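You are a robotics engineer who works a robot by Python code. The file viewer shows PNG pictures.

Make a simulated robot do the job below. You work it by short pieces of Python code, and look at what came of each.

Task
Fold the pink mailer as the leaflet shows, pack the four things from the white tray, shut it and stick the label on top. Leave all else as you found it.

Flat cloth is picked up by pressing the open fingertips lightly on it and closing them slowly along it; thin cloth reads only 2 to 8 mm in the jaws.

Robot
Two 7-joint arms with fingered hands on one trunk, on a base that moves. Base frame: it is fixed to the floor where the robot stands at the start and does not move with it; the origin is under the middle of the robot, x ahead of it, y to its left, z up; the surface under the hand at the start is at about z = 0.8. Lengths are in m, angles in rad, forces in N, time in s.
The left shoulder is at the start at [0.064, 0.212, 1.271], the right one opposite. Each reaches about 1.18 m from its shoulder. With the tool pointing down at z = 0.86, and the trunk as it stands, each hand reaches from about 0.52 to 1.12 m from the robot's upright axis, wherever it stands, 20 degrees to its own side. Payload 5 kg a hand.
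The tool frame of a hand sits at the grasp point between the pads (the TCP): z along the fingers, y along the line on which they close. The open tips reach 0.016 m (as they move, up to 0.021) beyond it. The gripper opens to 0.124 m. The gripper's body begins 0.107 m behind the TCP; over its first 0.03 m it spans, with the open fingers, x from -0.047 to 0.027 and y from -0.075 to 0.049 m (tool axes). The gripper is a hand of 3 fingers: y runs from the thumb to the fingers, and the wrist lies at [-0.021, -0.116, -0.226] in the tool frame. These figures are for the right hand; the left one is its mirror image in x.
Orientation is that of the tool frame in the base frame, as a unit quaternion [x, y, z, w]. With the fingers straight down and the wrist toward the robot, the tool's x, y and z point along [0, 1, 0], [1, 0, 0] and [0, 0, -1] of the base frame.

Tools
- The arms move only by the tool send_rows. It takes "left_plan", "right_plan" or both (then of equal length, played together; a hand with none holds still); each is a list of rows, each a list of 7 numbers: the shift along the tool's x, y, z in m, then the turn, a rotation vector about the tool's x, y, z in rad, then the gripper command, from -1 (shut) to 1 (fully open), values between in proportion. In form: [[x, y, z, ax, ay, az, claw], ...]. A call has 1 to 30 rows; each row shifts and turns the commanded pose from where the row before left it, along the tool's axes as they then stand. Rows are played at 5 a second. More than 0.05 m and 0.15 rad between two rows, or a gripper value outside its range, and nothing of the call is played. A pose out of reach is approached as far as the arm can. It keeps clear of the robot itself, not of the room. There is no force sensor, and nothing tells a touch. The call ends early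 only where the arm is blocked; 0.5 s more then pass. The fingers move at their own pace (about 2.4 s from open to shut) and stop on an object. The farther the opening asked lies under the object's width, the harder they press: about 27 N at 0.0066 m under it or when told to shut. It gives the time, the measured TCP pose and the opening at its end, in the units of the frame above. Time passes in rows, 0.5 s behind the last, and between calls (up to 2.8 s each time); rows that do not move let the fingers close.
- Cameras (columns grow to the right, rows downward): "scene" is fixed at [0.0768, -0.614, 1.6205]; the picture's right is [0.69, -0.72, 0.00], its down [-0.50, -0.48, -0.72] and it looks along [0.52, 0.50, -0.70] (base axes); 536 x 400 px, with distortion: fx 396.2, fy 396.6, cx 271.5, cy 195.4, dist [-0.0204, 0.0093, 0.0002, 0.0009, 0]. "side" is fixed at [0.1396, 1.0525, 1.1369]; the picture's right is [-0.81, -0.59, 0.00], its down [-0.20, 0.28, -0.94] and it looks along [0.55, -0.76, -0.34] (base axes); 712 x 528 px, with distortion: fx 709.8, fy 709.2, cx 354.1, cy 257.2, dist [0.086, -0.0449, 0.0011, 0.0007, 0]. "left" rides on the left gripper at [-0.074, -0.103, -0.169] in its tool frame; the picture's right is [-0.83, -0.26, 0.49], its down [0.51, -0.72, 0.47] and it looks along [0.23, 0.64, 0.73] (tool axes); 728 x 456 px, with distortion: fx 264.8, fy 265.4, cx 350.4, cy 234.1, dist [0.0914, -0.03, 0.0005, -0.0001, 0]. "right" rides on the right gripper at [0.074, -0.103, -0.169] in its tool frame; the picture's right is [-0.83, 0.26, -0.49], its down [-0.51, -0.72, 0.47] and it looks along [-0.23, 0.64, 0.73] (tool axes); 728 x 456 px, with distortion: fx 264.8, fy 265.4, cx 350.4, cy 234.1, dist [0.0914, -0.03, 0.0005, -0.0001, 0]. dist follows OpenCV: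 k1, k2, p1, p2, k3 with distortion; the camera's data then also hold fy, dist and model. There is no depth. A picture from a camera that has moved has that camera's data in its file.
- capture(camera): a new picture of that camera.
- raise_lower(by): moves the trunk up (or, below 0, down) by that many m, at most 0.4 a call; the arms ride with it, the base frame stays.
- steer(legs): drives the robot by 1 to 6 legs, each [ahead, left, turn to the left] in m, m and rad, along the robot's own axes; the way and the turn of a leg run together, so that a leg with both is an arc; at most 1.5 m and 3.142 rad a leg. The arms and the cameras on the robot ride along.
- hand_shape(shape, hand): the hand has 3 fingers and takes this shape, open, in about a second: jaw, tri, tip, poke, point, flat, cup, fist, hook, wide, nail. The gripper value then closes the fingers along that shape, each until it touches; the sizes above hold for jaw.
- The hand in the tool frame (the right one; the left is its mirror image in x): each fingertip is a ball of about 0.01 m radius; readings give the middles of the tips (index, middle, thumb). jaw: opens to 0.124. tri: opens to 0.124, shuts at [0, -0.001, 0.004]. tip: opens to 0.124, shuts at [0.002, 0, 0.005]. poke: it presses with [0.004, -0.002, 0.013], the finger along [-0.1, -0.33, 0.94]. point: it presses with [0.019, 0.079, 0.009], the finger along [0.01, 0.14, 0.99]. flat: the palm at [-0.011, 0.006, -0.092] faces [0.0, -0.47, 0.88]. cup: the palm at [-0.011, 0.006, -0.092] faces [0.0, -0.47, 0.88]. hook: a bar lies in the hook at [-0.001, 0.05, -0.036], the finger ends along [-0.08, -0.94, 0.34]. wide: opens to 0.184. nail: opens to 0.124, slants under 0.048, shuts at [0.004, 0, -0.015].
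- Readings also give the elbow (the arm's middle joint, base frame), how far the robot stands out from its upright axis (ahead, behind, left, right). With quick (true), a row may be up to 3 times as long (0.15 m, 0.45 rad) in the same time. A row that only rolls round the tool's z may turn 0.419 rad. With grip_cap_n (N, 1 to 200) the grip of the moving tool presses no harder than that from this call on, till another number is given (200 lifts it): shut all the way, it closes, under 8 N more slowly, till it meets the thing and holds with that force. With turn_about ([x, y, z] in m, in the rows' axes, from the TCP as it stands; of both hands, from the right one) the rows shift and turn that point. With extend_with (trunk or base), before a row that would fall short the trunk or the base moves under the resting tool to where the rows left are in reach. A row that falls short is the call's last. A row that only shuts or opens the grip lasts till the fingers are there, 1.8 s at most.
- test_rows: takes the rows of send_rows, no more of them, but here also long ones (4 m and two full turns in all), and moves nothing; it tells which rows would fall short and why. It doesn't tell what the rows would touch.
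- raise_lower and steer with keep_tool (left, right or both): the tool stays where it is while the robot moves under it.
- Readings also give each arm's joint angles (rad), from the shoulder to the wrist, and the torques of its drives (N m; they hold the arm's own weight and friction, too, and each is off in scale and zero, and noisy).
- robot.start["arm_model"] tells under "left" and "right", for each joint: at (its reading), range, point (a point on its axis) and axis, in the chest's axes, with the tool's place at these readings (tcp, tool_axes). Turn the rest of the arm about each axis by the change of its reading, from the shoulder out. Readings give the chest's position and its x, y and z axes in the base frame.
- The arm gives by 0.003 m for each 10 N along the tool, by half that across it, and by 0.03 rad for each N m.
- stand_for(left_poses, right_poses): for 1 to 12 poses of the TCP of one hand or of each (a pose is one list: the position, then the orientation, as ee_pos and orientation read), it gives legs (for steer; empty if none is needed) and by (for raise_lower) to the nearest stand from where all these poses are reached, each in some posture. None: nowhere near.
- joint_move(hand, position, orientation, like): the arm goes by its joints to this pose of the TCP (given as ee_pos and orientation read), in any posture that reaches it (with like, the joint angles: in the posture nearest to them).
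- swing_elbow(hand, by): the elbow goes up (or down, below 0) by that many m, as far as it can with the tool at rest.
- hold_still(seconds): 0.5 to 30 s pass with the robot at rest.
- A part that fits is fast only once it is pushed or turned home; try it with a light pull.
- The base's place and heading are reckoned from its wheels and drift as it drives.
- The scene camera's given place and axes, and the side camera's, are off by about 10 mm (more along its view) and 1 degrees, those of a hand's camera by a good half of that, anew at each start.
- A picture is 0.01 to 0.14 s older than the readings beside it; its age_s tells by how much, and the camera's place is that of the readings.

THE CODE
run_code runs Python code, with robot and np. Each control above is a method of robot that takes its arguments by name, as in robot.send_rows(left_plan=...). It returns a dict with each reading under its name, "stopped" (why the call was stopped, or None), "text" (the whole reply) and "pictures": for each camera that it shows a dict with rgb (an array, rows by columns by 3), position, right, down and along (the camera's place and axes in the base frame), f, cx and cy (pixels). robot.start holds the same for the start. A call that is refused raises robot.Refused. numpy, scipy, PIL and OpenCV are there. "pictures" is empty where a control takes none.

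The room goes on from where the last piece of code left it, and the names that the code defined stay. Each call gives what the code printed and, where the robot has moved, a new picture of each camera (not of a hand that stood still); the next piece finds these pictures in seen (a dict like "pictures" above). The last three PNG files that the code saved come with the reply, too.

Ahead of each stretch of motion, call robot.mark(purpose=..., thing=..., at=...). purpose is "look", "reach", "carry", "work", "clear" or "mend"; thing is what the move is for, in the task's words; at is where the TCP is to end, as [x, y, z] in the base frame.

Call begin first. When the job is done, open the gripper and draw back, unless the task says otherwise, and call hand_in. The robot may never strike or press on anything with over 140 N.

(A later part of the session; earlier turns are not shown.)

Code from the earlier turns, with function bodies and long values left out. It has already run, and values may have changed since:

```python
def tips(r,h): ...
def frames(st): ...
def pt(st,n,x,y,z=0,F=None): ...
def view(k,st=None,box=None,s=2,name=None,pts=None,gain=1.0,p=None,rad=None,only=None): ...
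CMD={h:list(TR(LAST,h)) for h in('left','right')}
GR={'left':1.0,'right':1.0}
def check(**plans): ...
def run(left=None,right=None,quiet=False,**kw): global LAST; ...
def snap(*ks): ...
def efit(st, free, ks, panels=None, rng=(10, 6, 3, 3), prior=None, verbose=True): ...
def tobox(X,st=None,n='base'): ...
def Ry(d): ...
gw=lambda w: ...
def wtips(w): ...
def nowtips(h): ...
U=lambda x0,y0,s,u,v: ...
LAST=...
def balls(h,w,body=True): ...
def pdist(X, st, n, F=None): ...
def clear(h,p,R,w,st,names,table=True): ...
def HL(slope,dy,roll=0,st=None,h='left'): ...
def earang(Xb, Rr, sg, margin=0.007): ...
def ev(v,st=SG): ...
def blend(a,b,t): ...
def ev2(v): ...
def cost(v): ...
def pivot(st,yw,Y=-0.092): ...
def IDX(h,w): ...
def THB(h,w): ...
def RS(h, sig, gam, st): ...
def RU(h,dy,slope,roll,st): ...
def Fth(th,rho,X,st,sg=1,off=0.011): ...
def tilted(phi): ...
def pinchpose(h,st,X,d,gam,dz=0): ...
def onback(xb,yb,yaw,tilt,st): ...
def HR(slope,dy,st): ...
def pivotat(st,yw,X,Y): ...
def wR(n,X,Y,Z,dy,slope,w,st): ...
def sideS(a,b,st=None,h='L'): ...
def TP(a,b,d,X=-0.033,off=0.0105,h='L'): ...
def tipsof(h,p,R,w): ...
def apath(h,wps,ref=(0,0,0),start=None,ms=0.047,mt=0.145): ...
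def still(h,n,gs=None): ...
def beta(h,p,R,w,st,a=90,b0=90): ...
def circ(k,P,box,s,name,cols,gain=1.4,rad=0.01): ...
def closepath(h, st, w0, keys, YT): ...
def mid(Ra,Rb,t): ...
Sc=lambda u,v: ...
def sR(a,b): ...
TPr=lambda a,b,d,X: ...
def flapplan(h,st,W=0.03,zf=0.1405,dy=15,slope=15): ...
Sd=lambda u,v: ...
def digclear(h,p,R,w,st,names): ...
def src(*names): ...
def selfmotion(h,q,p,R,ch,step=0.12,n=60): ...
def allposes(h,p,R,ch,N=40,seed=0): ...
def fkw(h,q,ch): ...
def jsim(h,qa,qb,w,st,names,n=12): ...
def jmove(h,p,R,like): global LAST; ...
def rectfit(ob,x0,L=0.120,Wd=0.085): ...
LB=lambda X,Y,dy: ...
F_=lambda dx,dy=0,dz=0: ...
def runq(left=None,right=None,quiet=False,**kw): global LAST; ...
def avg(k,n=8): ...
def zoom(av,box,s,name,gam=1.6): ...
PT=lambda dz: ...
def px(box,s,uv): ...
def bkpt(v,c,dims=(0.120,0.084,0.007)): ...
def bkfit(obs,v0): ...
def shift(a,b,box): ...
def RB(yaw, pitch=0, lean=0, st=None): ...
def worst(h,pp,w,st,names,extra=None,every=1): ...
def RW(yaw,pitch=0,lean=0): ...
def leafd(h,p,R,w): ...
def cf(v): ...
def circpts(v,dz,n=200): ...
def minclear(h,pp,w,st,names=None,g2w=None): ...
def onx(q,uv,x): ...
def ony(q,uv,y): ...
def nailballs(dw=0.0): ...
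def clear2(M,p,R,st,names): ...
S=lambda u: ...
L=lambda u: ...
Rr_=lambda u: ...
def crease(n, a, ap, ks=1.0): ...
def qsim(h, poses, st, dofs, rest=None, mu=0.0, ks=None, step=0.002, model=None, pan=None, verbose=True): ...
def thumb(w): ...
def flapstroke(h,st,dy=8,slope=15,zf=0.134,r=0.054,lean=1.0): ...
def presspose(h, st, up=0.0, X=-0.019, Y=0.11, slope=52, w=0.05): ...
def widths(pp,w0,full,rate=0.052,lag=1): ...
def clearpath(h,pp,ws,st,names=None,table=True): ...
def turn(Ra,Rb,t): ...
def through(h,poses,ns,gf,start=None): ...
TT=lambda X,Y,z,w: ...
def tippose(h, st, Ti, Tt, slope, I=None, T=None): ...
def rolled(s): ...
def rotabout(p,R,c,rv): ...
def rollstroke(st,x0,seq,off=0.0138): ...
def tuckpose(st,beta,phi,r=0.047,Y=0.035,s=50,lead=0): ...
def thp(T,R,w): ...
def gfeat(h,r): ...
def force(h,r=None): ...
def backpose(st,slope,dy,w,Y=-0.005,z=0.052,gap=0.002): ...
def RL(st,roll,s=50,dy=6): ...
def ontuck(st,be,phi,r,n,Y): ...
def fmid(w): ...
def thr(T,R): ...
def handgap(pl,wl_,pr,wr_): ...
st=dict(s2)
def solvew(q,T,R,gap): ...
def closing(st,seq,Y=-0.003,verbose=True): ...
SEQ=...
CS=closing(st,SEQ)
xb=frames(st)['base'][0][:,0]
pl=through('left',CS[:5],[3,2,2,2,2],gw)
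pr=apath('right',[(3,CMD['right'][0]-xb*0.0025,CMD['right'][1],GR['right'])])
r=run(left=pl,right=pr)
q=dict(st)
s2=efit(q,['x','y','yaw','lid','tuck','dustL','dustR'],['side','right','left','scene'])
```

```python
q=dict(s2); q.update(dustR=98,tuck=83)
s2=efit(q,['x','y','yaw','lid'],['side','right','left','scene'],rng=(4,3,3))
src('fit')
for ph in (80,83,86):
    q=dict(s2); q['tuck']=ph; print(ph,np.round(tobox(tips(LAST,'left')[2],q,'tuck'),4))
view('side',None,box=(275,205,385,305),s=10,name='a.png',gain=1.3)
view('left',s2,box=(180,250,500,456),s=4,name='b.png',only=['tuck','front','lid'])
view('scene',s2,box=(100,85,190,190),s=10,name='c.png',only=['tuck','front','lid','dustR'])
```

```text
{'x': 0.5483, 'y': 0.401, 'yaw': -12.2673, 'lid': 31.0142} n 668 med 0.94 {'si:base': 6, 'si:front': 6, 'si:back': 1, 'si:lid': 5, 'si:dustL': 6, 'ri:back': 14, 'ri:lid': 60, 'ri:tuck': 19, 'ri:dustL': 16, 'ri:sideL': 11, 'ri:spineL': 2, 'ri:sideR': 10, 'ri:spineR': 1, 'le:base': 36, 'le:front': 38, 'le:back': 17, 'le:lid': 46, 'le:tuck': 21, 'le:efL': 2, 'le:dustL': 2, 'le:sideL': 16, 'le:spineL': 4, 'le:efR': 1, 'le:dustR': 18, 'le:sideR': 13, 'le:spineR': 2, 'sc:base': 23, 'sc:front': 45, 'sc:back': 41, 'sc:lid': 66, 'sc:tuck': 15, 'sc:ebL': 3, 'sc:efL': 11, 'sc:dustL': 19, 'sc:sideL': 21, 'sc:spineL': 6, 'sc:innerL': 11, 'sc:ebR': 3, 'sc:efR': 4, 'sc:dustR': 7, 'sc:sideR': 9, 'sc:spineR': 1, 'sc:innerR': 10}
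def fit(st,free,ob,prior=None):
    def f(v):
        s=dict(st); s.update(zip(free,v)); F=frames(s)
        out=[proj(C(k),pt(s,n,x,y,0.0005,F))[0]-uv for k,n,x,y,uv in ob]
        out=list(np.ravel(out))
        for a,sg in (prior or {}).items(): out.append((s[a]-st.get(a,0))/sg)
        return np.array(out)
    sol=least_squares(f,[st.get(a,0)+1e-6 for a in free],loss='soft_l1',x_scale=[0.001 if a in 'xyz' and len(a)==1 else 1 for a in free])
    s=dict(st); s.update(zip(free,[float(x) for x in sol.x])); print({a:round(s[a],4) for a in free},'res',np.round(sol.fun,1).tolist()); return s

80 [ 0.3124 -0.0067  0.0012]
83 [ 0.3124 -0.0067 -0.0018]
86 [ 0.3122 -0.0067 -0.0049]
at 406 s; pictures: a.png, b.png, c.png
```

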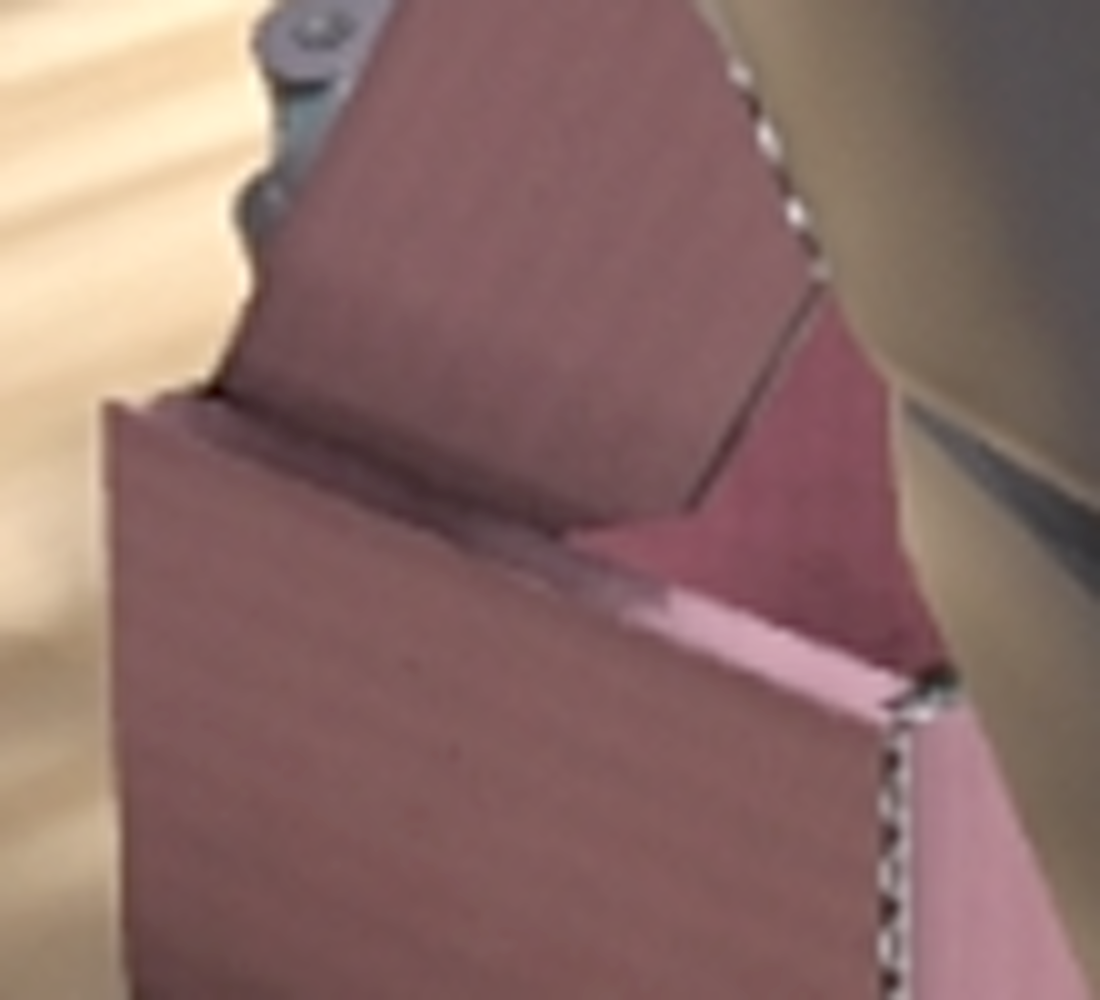

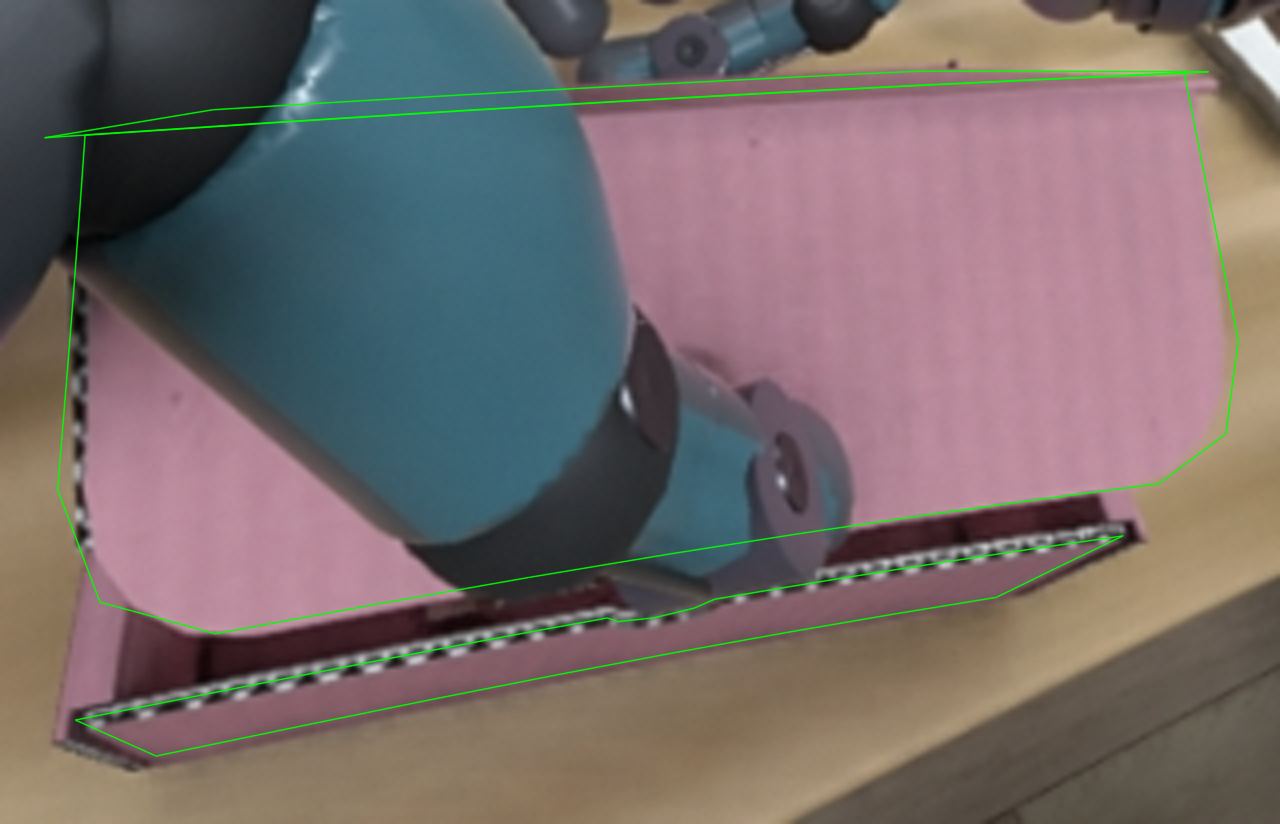

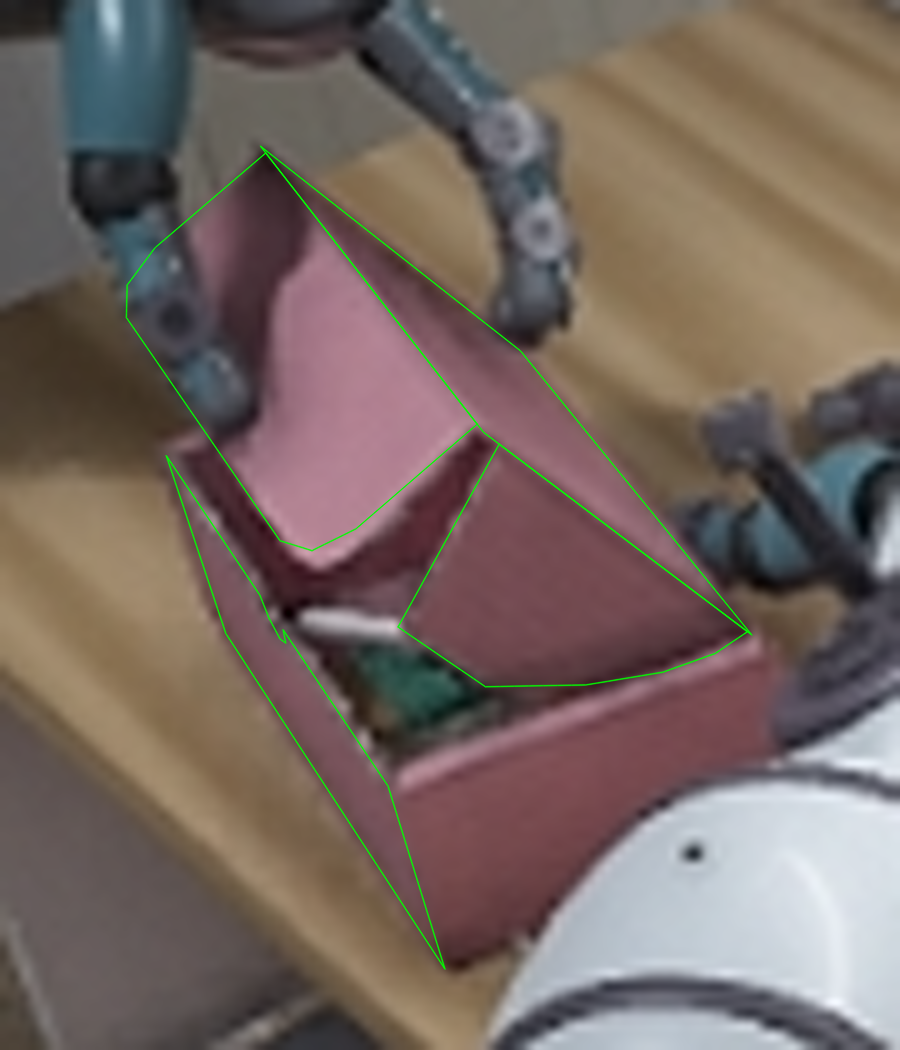

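```python
st=dict(s2); st.update(lid=32.3,tuck=90,dustL=89,x=0.5493,y=0.4005,yaw=-12.2)
print(np.round(tobox(CMD['left'][0]+CMD['left'][1]@thumb(0.078),st,'tuck'),4),np.round(tobox(tips(LAST,'left')[2],st,'tuck'),4))
SEQ=[(38,103,0.051,97,0.002,0.0108),(44,111,0.047,107,0.0,0.0105),(49.5,114,0.044,115,-0.0005,0.0105)]
CS=closing(st,SEQ,Y=-0.005)
robot.mark(purpose='work',thing='mailer: lid and tuck flap',at=list(map(float,CS[-1][0])))
pl=through('left',CS,[3,2,2],gw)
pr=apath('right',[(2,CMD['right'][0]-xb*0.002,CMD['right'][1],GR['right'])])
r=run(left=pl,right=pr)
print('L',force('left')[0],'R',force('right')[0])
still(0.5) if False else None
snap()
q=dict(st); q.update(lid=49,tuck=111)
s2=efit(q,['x','y','yaw','lid'],['side','right','left','scene'],rng=(6,3,3))
X=nowtips('left')
print(np.round(tobox(X[2],s2,'tuck'),4),np.round(tobox(X[:2],s2,'lid'),4),np.round(tobox(tips(r,'right')[2],s2),4))
view('side',s2,box=(260,150,520,360),s=4,name='a.png'); view('left',s2,box=(160,230,520,456),s=4,name='b.png',only=['tuck','front','lid']); view('scene',s2,box=(100,95,190,190),s=10,name='c.png',only=['tuck','front','lid','dustR'])
```

```text
[ 0.3066 -0.0046 -0.0076] [ 0.3097 -0.0063 -0.0107]
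38 103 w 0.066 thumb [-0.057 -0.005  0.131] fingers [[0.077, -0.004, -0.023], [0.063, 0.014, -0.014]] tip [-0.0583  0.1134] {'lid': (0.0023, 'm2'), 'tuck': (-0.0002, 't2'), 'front': (0.0472, 't2')} Rhand (0.0079, 't1')
44 111 w 0.054 thumb [-0.055 -0.005  0.118] fingers [[0.082, -0.005, -0.02], [0.068, 0.013, -0.012]] tip [-0.0537  0.0966] {'lid': (0.0003, 'm2'), 'tuck': (-0.0005, 't2'), 'front': (0.0341, 't2')} Rhand (0.0079, 't1')
49.5 114 w 0.048 thumb [-0.055 -0.005  0.108] fingers [[0.086, -0.006, -0.019], [0.072, 0.012, -0.012]] tip [-0.0521  0.0846] {'lid': (-0.0002, 'm2'), 'tuck': (-0.0005, 't2'), 'front': (0.0248, 't2')} Rhand (0.0079, 't1')
t 408.2 chest [-0.134, 0.3468, 1.2786]
left wide pos [0.5253 0.4065 0.9282] ypr [-1.6 14.7 -2.5] dev mm [ 1.2 -0.   1.5] deg [ 0.15  0.1  -0.1 ] w 0.0516
   tips [[-0.0097, 0.0323, 0.0041], [0.0164, 0.037, 0.0051], [-0.0023, -0.0368, 0.0028]] world [[0.5518, 0.3933, 0.9449], [0.5658, 0.4104, 0.9303], [0.4919, 0.4069, 0.9123]]
   q [1.007, 0.916, -0.92, 2.014, 0.506, -0.377, 1.199] tau [26.32, 20.65, 15.03, 7.29, -0.02, 0.97, -0.05] elbow [0.0777, 0.918, 1.0214]
right jaw pos [0.6533 0.3763 0.8569] ypr [169.3 154.3  69.2] dev mm [ 1.   0.7 -0.1] deg [-0.1  -0.06  0.02] w 0.0465
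   tips [[0.0076, 0.0318, 0.0045], [-0.0163, 0.0328, 0.0051], [-0.0009, -0.0351, 0.0031]] world [[0.6842, 0.3866, 0.8623], [0.6861, 0.3783, 0.8399], [0.6181, 0.3751, 0.8549]]
   q [1.23, 0.569, -1.079, 1.358, 1.96, -0.379, 0.255] tau [38.18, 2.3, 10.05, 10.15, 0.73, 0.79, -0.61] elbow [0.1993, -0.0933, 0.9902]
L [ 2.99  0.4  -2.88  0.02  0.05  0.05] R [-1.83  0.25 -0.18 -0.05  0.03  0.03]
{'x': 0.5468, 'y': 0.3999, 'yaw': -12.7427, 'lid': 43.4867} n 488 med 0.95 {'si:base': 6, 'si:front': 6, 'si:back': 2, 'si:lid': 6, 'si:tuck': 1, 'si:dustL': 4, 'si:sideL': 1, 'si:spineL': 1, 'ri:back': 20, 'ri:lid': 47, 'ri:tuck': 14, 'ri:dustL': 8, 'ri:sideL': 13, 'ri:spineL': 2, 'ri:spineR': 1, 'ri:innerR': 1, 'le:base': 8, 'le:front': 6, 'le:lid': 16, 'le:tuck': 24, 'le:dustL': 4, 'le:sideL': 9, 'le:spineL': 6, 'le:dustR': 4, 'le:sideR': 18, 'le:spineR': 5, 'sc:base': 27, 'sc:front': 34, 'sc:back': 41, 'sc:lid': 48, 'sc:tuck': 10, 'sc:ebL': 4, 'sc:efL': 6, 'sc:dustL': 24, 'sc:sideL': 14, 'sc:spineL': 5, 'sc:innerL': 9, 'sc:ebR': 4, 'sc:efR': 7, 'sc:dustR': 2, 'sc:sideR': 11, 'sc:spineR': 1, 'sc:innerR': 8}
[ 0.3103 -0.0054 -0.0084] [[ 0.2212 -0.0048 -0.0108]
 [ 0.2043  0.0149 -0.0078]] [ 0.0751 -0.0084  0.0536]
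at 408 s; pictures: scene, left, side, a.png, b.png, c.png
```

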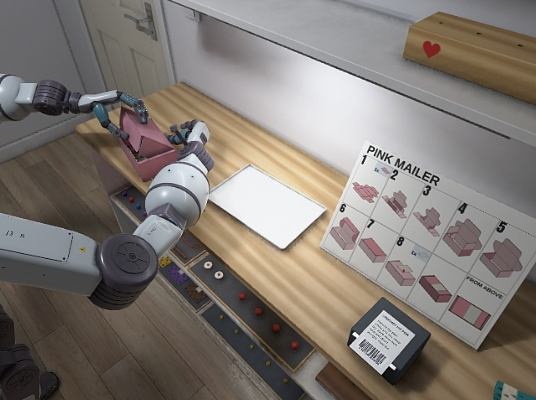

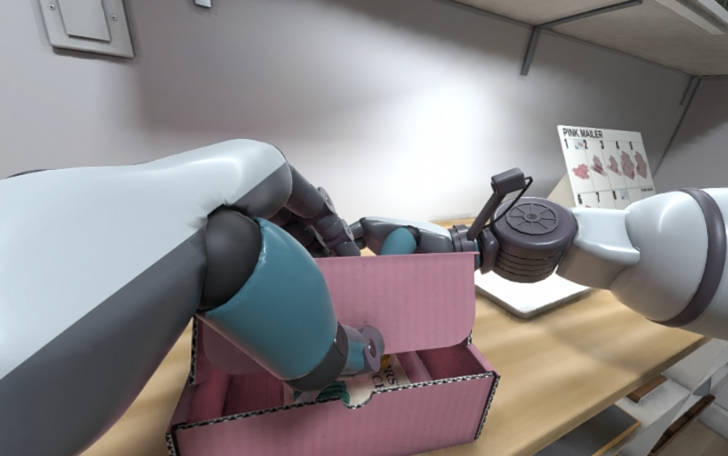

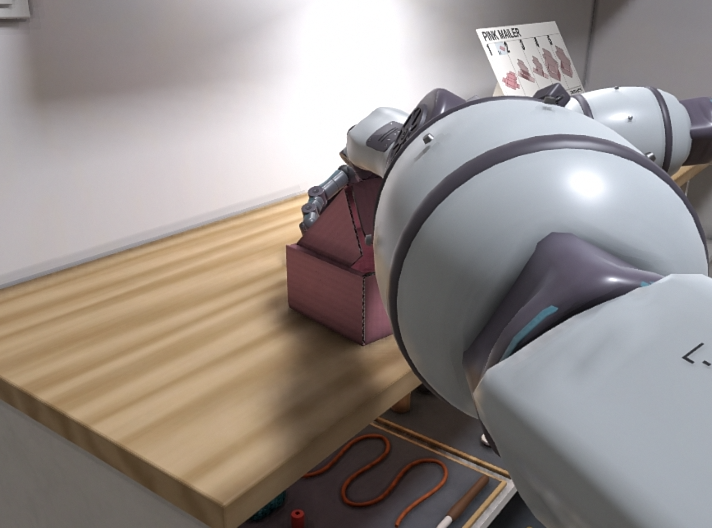

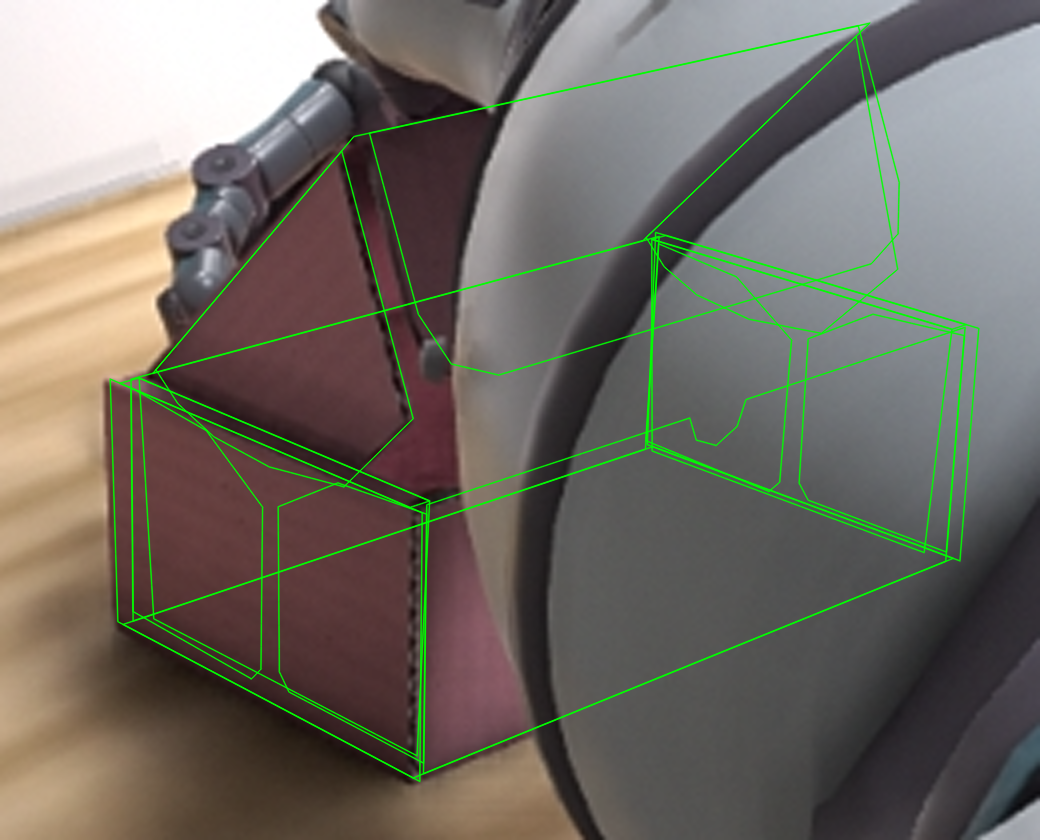

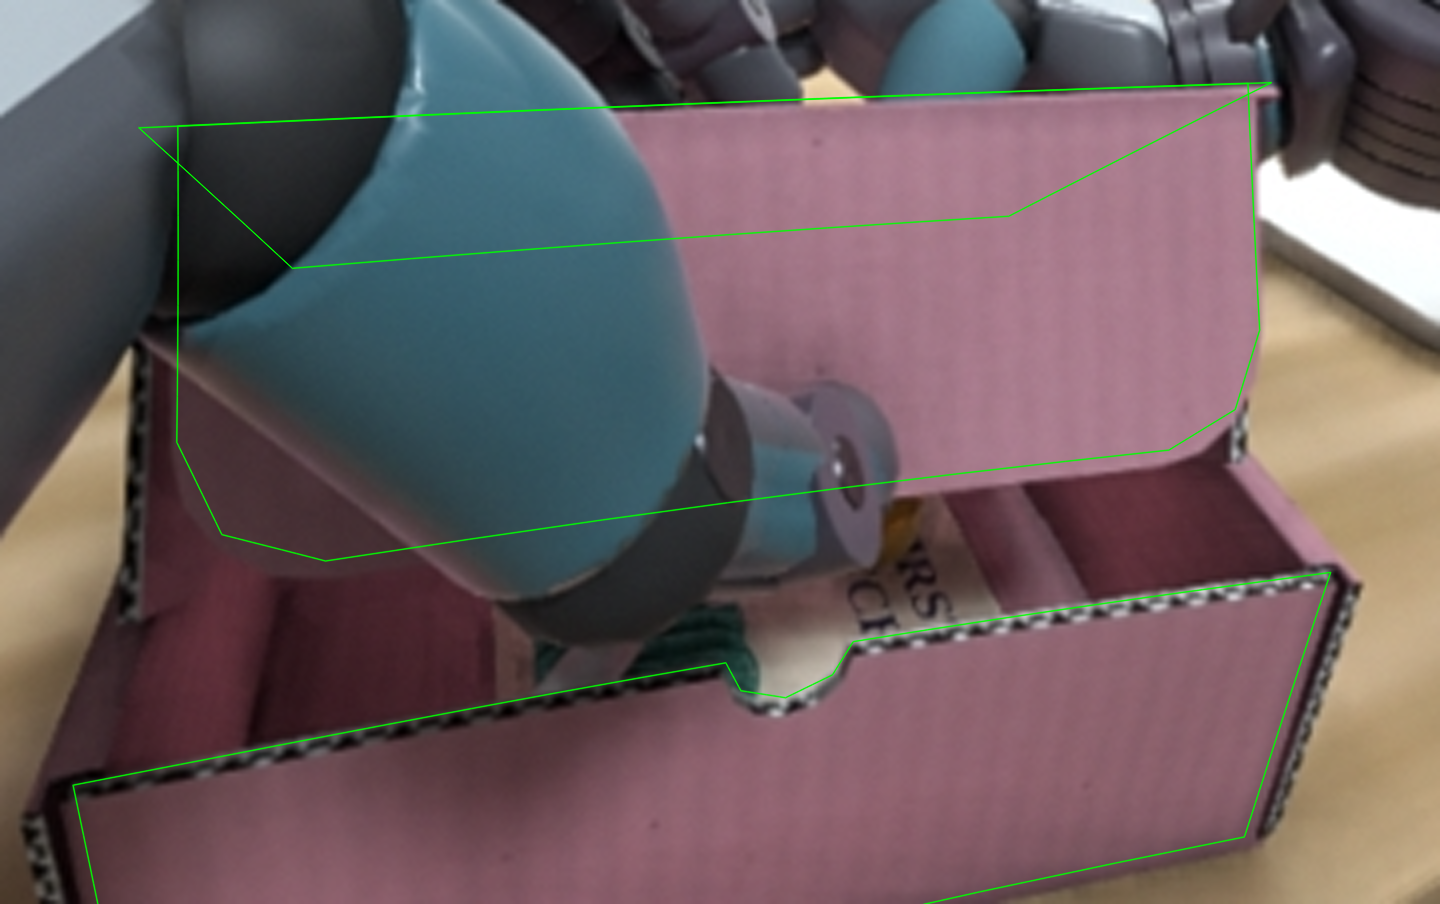

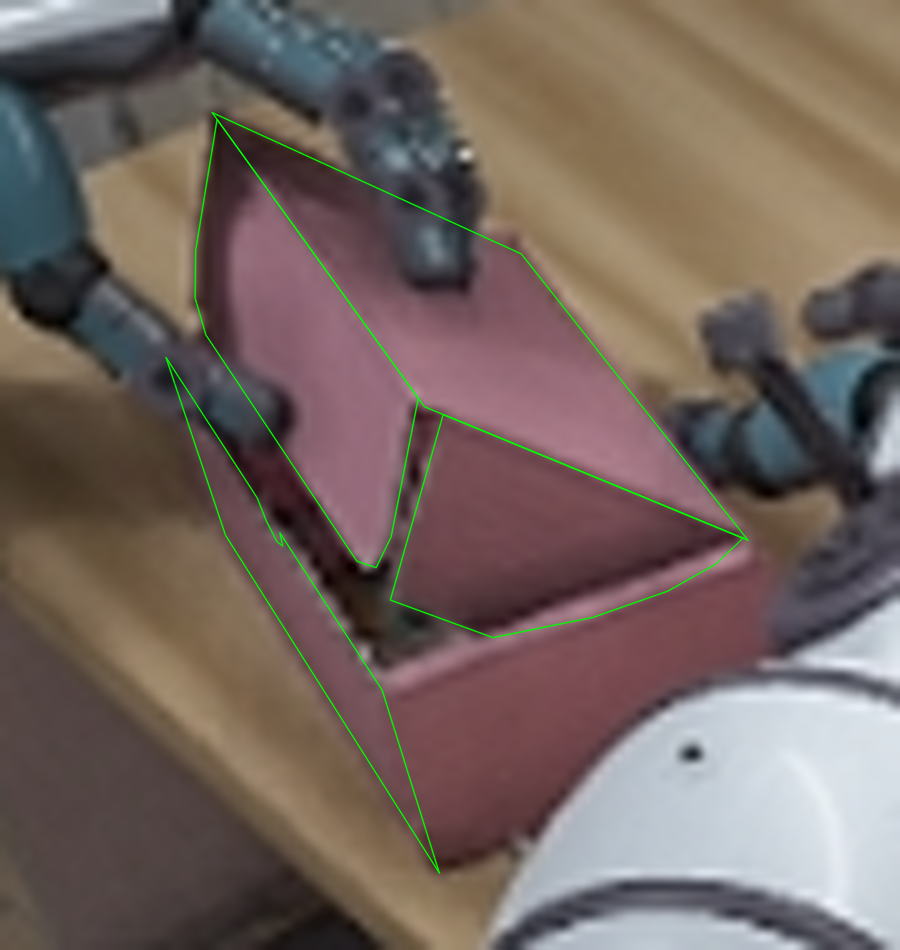

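```python
st=dict(s2); st.update(lid=44.5,tuck=112.5,x=0.5478,y=0.400,yaw=-12.4)
print(np.round(tobox(CMD['left'][0]+CMD['left'][1]@thumb(0.048),st),4),np.round(tobox(X[2],st),4),np.round(tobox(pt(st,'tuck',0.3205,0,-0.0013),st),4))
SEQ=[(54,115,0.044,116,-0.002,0.0105),(60,114,0.039,117,-0.003,0.0105),(65.5,111,0.033,118,-0.003,0.0105)]
CS=closing(st,SEQ,Y=-0.005)
robot.mark(purpose='work',thing='mailer: lid (tuck goes in behind the front wall)',at=list(map(float,CS[-1][0])))
pl=through('left',CS,[2,2,2],gw)
r=run(left=pl)
print('L',force('left')[0],'R',force('right')[0])
snap()
q=dict(st); q.update(lid=63,tuck=111)
s2=efit(q,['x','y','yaw','lid'],['side','right','left','scene'],rng=(8,4,3))
X=nowtips('left')
print(np.round(tobox(X[2],s2,'tuck'),4),np.round(tobox(X[:2],s2,'lid'),4),np.round(tobox(tips(r,'right')[2],s2),4))
view('side',s2,box=(260,150,520,360),s=4,name='a.png'); view('left',s2,box=(160,230,520,456),s=4,name='b.png',only=['tuck','front','lid']); view('scene',s2,box=(100,95,190,190),s=10,name='c.png',only=['tuck','front','lid','dustR'])
```

```text
[-0.0541 -0.0044  0.1082] [-0.057  -0.0054  0.1098] [-0.0523  0.      0.0949]
54 115 w 0.049 thumb [-0.057 -0.005  0.099] fingers [[0.081, -0.006, -0.018], [0.067, 0.012, -0.01]] tip [-0.0515  0.0756] {'lid': (-0.0017, 'm2'), 'tuck': (-0.0005, 't2'), 'front': (0.0155, 't2')} Rhand (0.0075, 't1')
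60 114 w 0.047 thumb [-0.059 -0.005  0.092] fingers [[0.08, -0.006, -0.018], [0.066, 0.012, -0.009]] tip [-0.0523  0.0642] {'lid': (-0.0027, 'm2'), 'tuck': (-0.0005, 't2'), 'front': (0.0084, 't2')} Rhand (0.0075, 't1')
65.5 111 w 0.045 thumb [-0.063 -0.005  0.087] fingers [[0.081, -0.006, -0.019], [0.068, 0.012, -0.009]] tip [-0.0543  0.0536] {'lid': (-0.0027, 'm2'), 'tuck': (-0.0005, 't2'), 'front': (0.0037, 't2')} Rhand (0.0075, 't1')
t 409.9 chest [-0.1344, 0.3472, 1.2785]
left wide pos [0.5133 0.4096 0.9091] ypr [-1.9 17.9 -3.1] dev mm [-0.3  1.6  2.9] deg [ 0.16 -0.19 -0.08] w 0.0477
   tips [[-0.0089, 0.0302, 0.0044], [0.0156, 0.036, 0.005], [-0.0017, -0.0349, 0.0036]] world [[0.5373, 0.3971, 0.9257], [0.5525, 0.413, 0.9135], [0.483, 0.4096, 0.8914]]
   q [0.899, 0.897, -0.857, 2.009, 0.408, -0.311, 1.196] tau [24.28, 21.07, 11.87, 9.29, 0.3, 1.06, 0.08] elbow [0.0512, 0.9161, 0.9948]
right jaw pos [0.6528 0.3766 0.857 ] ypr [169.  154.1  69.3] dev mm [0.5 1.  0. ] deg [-0.16 -0.13 -0.02] w 0.0465
   tips [[0.0076, 0.0318, 0.0045], [-0.0163, 0.0328, 0.0051], [-0.0003, -0.0342, 0.0035]] world [[0.6837, 0.3869, 0.8624], [0.6856, 0.3786, 0.84], [0.6185, 0.3761, 0.8553]]
   q [1.23, 0.569, -1.08, 1.36, 1.958, -0.375, 0.257] tau [38.75, 2.83, 10.66, 9.95, 0.79, 1.52, -0.45] elbow [0.1987, -0.0959, 0.991]
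L [ 0.44 -1.09 -3.88 -0.02  0.07  0.04] R [ 0.67  0.73 -0.15  0.02  0.04 -0.07]
{'x': 0.5468, 'y': 0.4004, 'yaw': -12.9044, 'lid': 62.5402} n 621 med 1.09 {'si:base': 7, 'si:front': 8, 'si:back': 8, 'si:lid': 25, 'si:tuck': 4, 'si:dustL': 13, 'si:sideL': 1, 'si:spineL': 2, 'ri:back': 22, 'ri:lid': 35, 'ri:tuck': 2, 'ri:dustL': 8, 'ri:sideL': 14, 'ri:spineL': 5, 'ri:spineR': 1, 'ri:innerR': 1, 'le:base': 24, 'le:front': 22, 'le:back': 14, 'le:lid': 35, 'le:tuck': 9, 'le:dustL': 1, 'le:sideL': 13, 'le:spineL': 7, 'le:dustR': 18, 'le:sideR': 19, 'le:spineR': 6, 'le:innerR': 1, 'sc:base': 38, 'sc:front': 47, 'sc:back': 41, 'sc:lid': 49, 'sc:tuck': 8, 'sc:ebL': 5, 'sc:efL': 8, 'sc:dustL': 18, 'sc:sideL': 19, 'sc:spineL': 13, 'sc:innerL': 12, 'sc:ebR': 3, 'sc:efR': 8, 'sc:dustR': 1, 'sc:sideR': 14, 'sc:spineR': 1, 'sc:innerR': 11}
[ 0.2941 -0.0061 -0.0134] [[ 0.215  -0.007  -0.0152]
 [ 0.2007  0.0117 -0.0087]] [ 0.0753 -0.0076  0.0541]
at 410 s; pictures: scene, left, side, a.png, b.png, c.png
```

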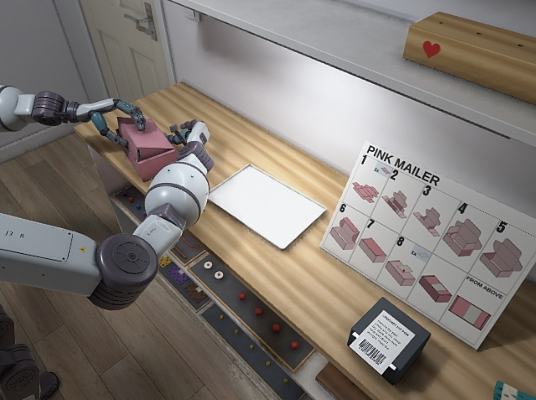

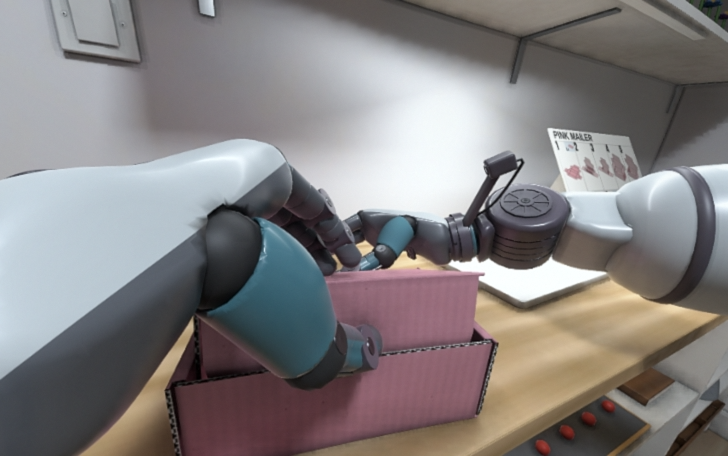

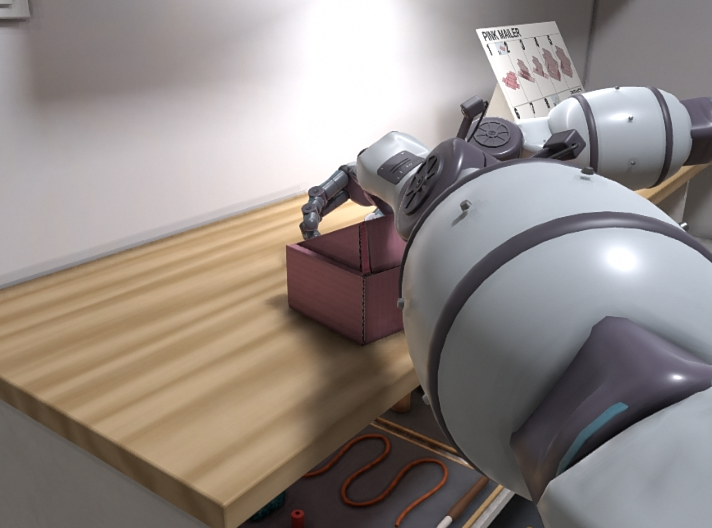

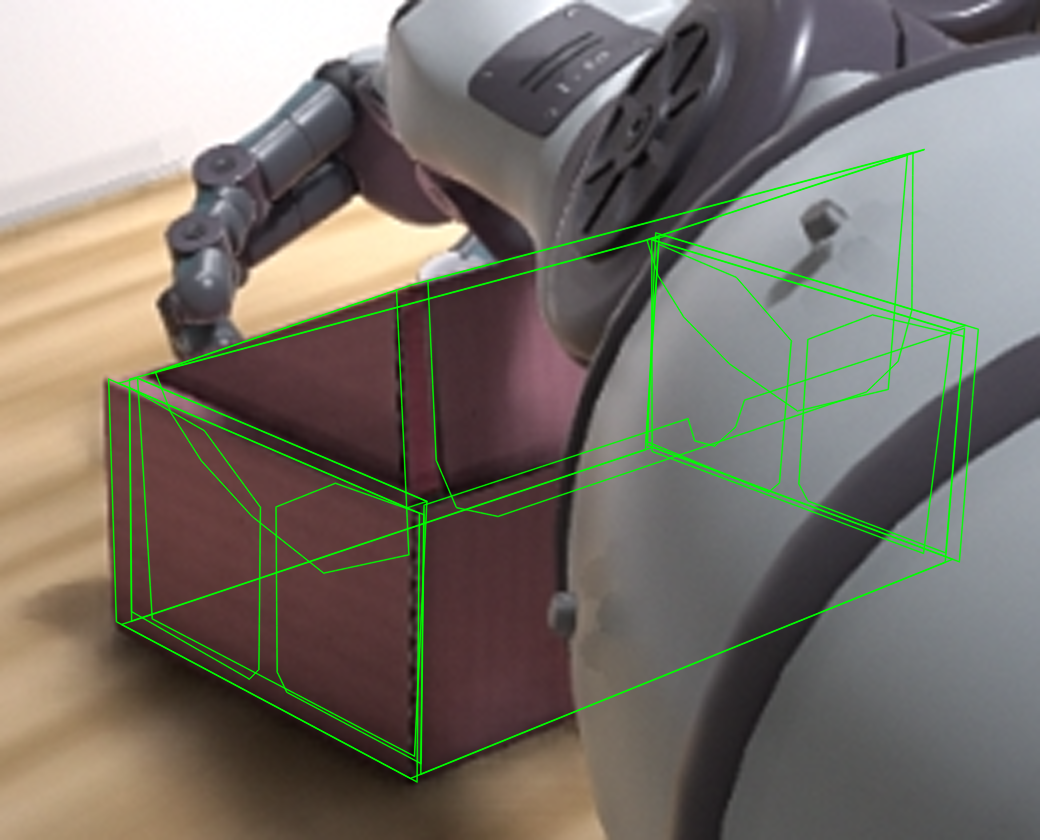

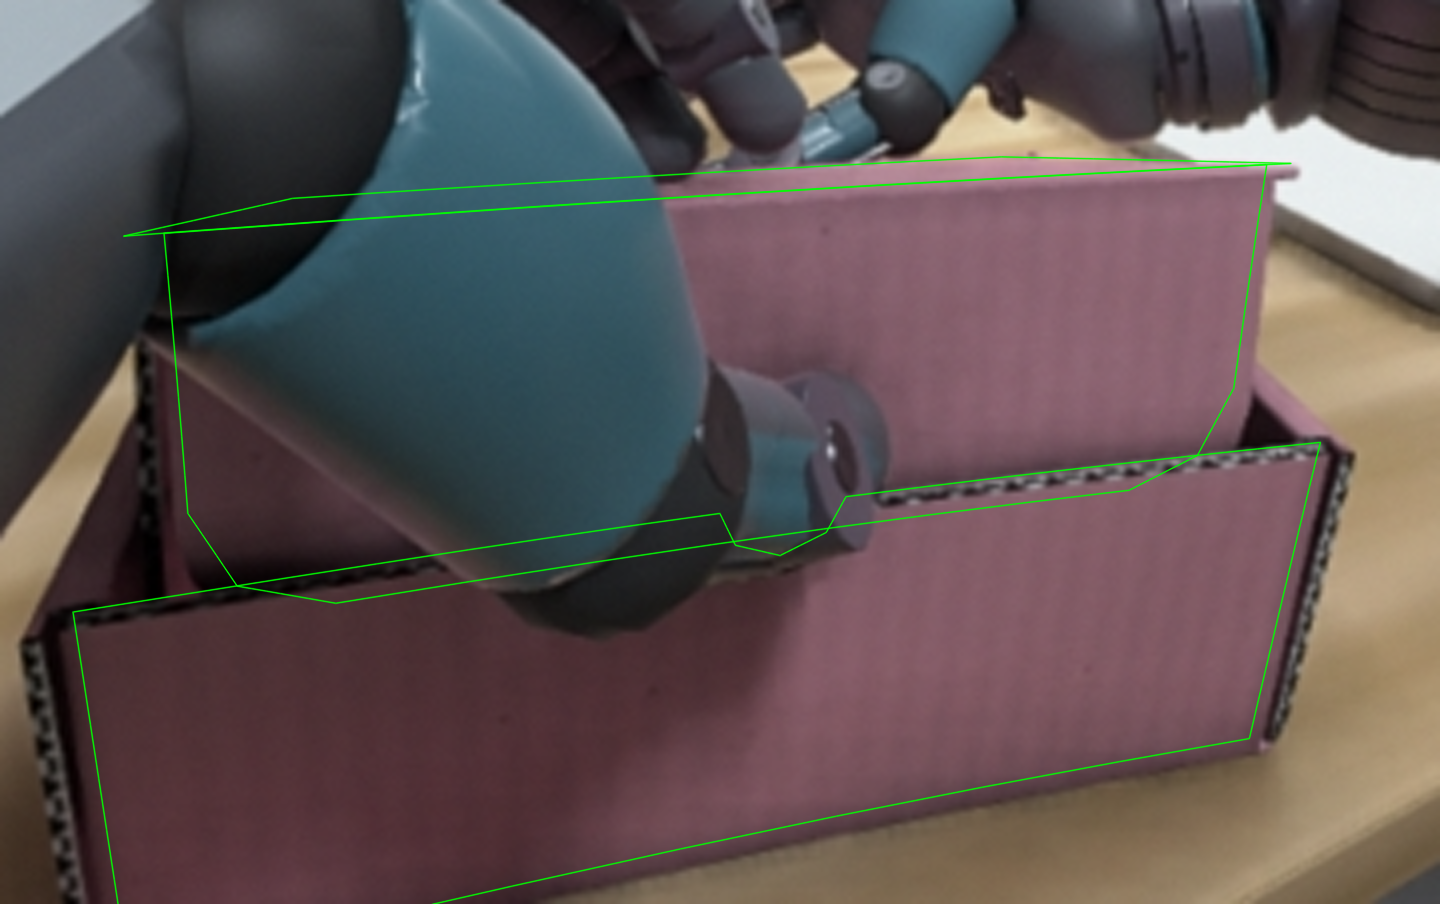

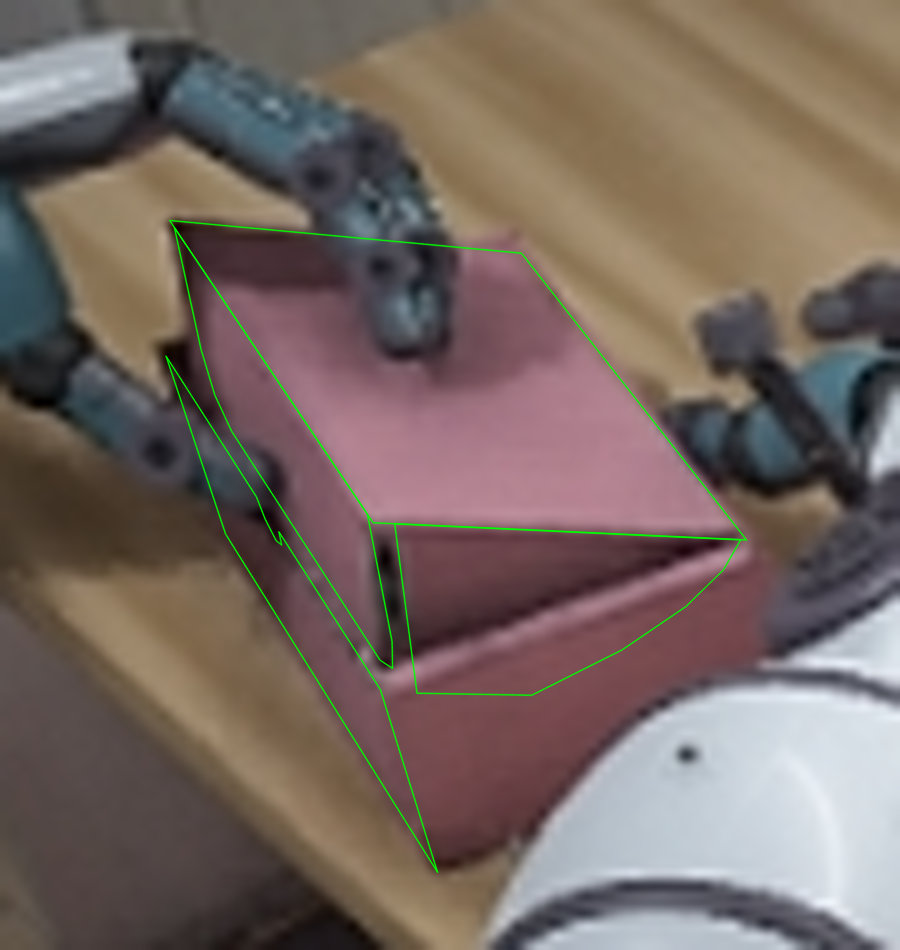

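```python
st=dict(s2); st.update(lid=64,tuck=109,x=0.5475,y=0.4002,yaw=-12.6)
def midtip(w): return wtips(w)[1]*[-1,1,1]
print(np.round(tobox(CMD['left'][0]+CMD['left'][1]@midtip(0.045),st,'lid'),4))
PS=[]
for be,u,n,roll,w,s_ in [(68,0.069,0.006,116,0.056,50),(76,0.071,0.006,110,0.064,53),(84,0.073,0.006,104,0.066,57),(90,0.075,0.006,100,0.066,60)]:
    q=dict(st); q.update(lid=be,tuck=90+(88-be)*0.85); R=RL(st,roll,s=s_,dy=5); p=pt(q,'lid',0.135+u,0.0115,-n)-R@midtip(w); PS.append((p,R,w))
    print(be,np.round(p,4),'thumb',np.round(tobox(p+R@thumb(w),st),3),'index',np.round(tobox(p+R@(wtips(w)[0]*[-1,1,1]),q,'lid'),4),clear('left',p,R,w,q,['lid','tuck','front']))
robot.mark(purpose='work',thing='mailer: press the lid shut',at=list(map(float,PS[-1][0])))
pl=through('left',PS,[2,2,2,2],gw)
print(clearpath('left',pl,[(q[2]+1)*0.092 for q in pl],st,['front'],False))
r=run(left=pl)
print('L',force('left')[0],'R',force('right')[0])
snap()
q=dict(st); q.update(lid=88,tuck=90)
s2=efit(q,['x','y','yaw'],['side','right','left','scene'],rng=(6,4,3))
X=nowtips('left')
print(np.round(tobox(X,s2),4))
view('side',None,box=(260,190,520,360),s=5,name='a.png',gain=1.3); view('left',None,box=(160,230,520,456),s=4,name='b.png',gain=1.3); view('right',None,box=(0,200,560,456),s=2.5,name='c.png',gain=1.2)
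```

```text
[ 0.2032  0.0119 -0.0074]
68 [0.5051 0.4091 0.8998] thumb [-0.076 -0.007  0.079] index [ 0.2159 -0.0068 -0.017 ] {'lid': (-0.0059, 'm2'), 'tuck': (0.0101, 't2'), 'front': (0.005, 't2'), 'table': (0.0699, 't2')}
76 [0.4959 0.4101 0.8936] thumb [-0.091 -0.008  0.075] index [ 0.2143 -0.0077 -0.0188] {'lid': (-0.0058, 'm2'), 'tuck': (0.0213, 't2'), 'front': (0.0182, 't2'), 'table': (0.0657, 't2')}
84 [0.4909 0.4102 0.8877] thumb [-0.098 -0.009  0.073] index [ 0.2125 -0.0087 -0.0191] {'lid': (-0.0057, 'm2'), 'tuck': (0.0271, 't2'), 'front': (0.0255, 't2'), 'table': (0.0636, 't2')}
90 [0.4884 0.4101 0.8825] thumb [-0.102 -0.009  0.07 ] index [ 0.2119 -0.0094 -0.0187] {'lid': (-0.0056, 'm2'), 'tuck': (0.0302, 't2'), 'front': (0.0287, 't2'), 'table': (0.0612, 't2')}
['front/t2 2', 'front/t2 5', 'front/t2 12', 'front/t2 18', 'front/t2 22', 'front/t2 26', 'front/t2 28', 'front/t2 29']
t 412.2 chest [-0.1351, 0.3469, 1.2795]
left wide pos [0.4912 0.4108 0.8868] ypr [ 0.2  2.4 10. ] dev mm [2.8 0.7 4.3] deg [ 0.08 -1.13 -0.21] w 0.0662
   tips [[-0.0096, 0.0421, 0.0049], [0.0151, 0.0442, 0.0038], [0.0002, -0.0436, 0.0039]] world [[0.5306, 0.3946, 0.8955], [0.5378, 0.4156, 0.8845], [0.4492, 0.4147, 0.875]]
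   q [1.098, 0.915, -1.012, 2.084, 0.588, -0.738, 1.19] tau [19.45, 20.18, 8.22, 5.96, 0.76, -0.92, -0.22] elbow [0.0975, 0.9201, 1.0383]
right jaw pos [0.652  0.3759 0.8555] ypr [168.9 154.1  69.1] dev mm [-0.3  0.3 -1.5] deg [-0.05 -0.15 -0.13] w 0.0438
   tips [[0.0076, 0.0318, 0.0045], [-0.0163, 0.0328, 0.0051], [-0.0001, -0.034, 0.0047]] world [[0.6829, 0.3861, 0.8609], [0.6848, 0.3779, 0.8386], [0.6177, 0.3767, 0.8536]]
   q [1.229, 0.567, -1.079, 1.358, 1.96, -0.375, 0.253] tau [39.47, 4.1, 11.04, 8.98, 0.73, 1.41, -0.61] elbow [0.1987, -0.0959, 0.991]
L [ -4.13   2.21 -11.27  -0.02   0.13   0.15] R [ 0.06 -1.49  0.25 -0.03  0.02  0.02]
{'x': 0.5451, 'y': 0.3997, 'yaw': -12.6921} n 629 med 0.77 {'si:base': 14, 'si:front': 14, 'si:back': 20, 'si:lid': 21, 'si:sideL': 1, 'si:spineL': 2, 'ri:back': 23, 'ri:lid': 23, 'ri:sideL': 22, 'ri:spineL': 16, 'ri:spineR': 1, 'ri:innerR': 1, 'le:base': 17, 'le:front': 14, 'le:back': 16, 'le:lid': 13, 'le:sideL': 9, 'le:spineL': 2, 'le:sideR': 31, 'le:spineR': 20, 'sc:base': 31, 'sc:front': 42, 'sc:back': 41, 'sc:lid': 49, 'sc:tuck': 35, 'sc:ebL': 8, 'sc:efL': 15, 'sc:dustL': 15, 'sc:sideL': 31, 'sc:spineL': 30, 'sc:innerL': 26, 'sc:ebR': 4, 'sc:efR': 4, 'sc:sideR': 9, 'sc:spineR': 1, 'sc:innerR': 8}
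[[-0.0157 -0.0084  0.0888]
 [-0.0132  0.0127  0.0787]
 [-0.0989 -0.0076  0.0707]]
at 412 s; pictures: scene, left, side, a.png, b.png, c.png
```

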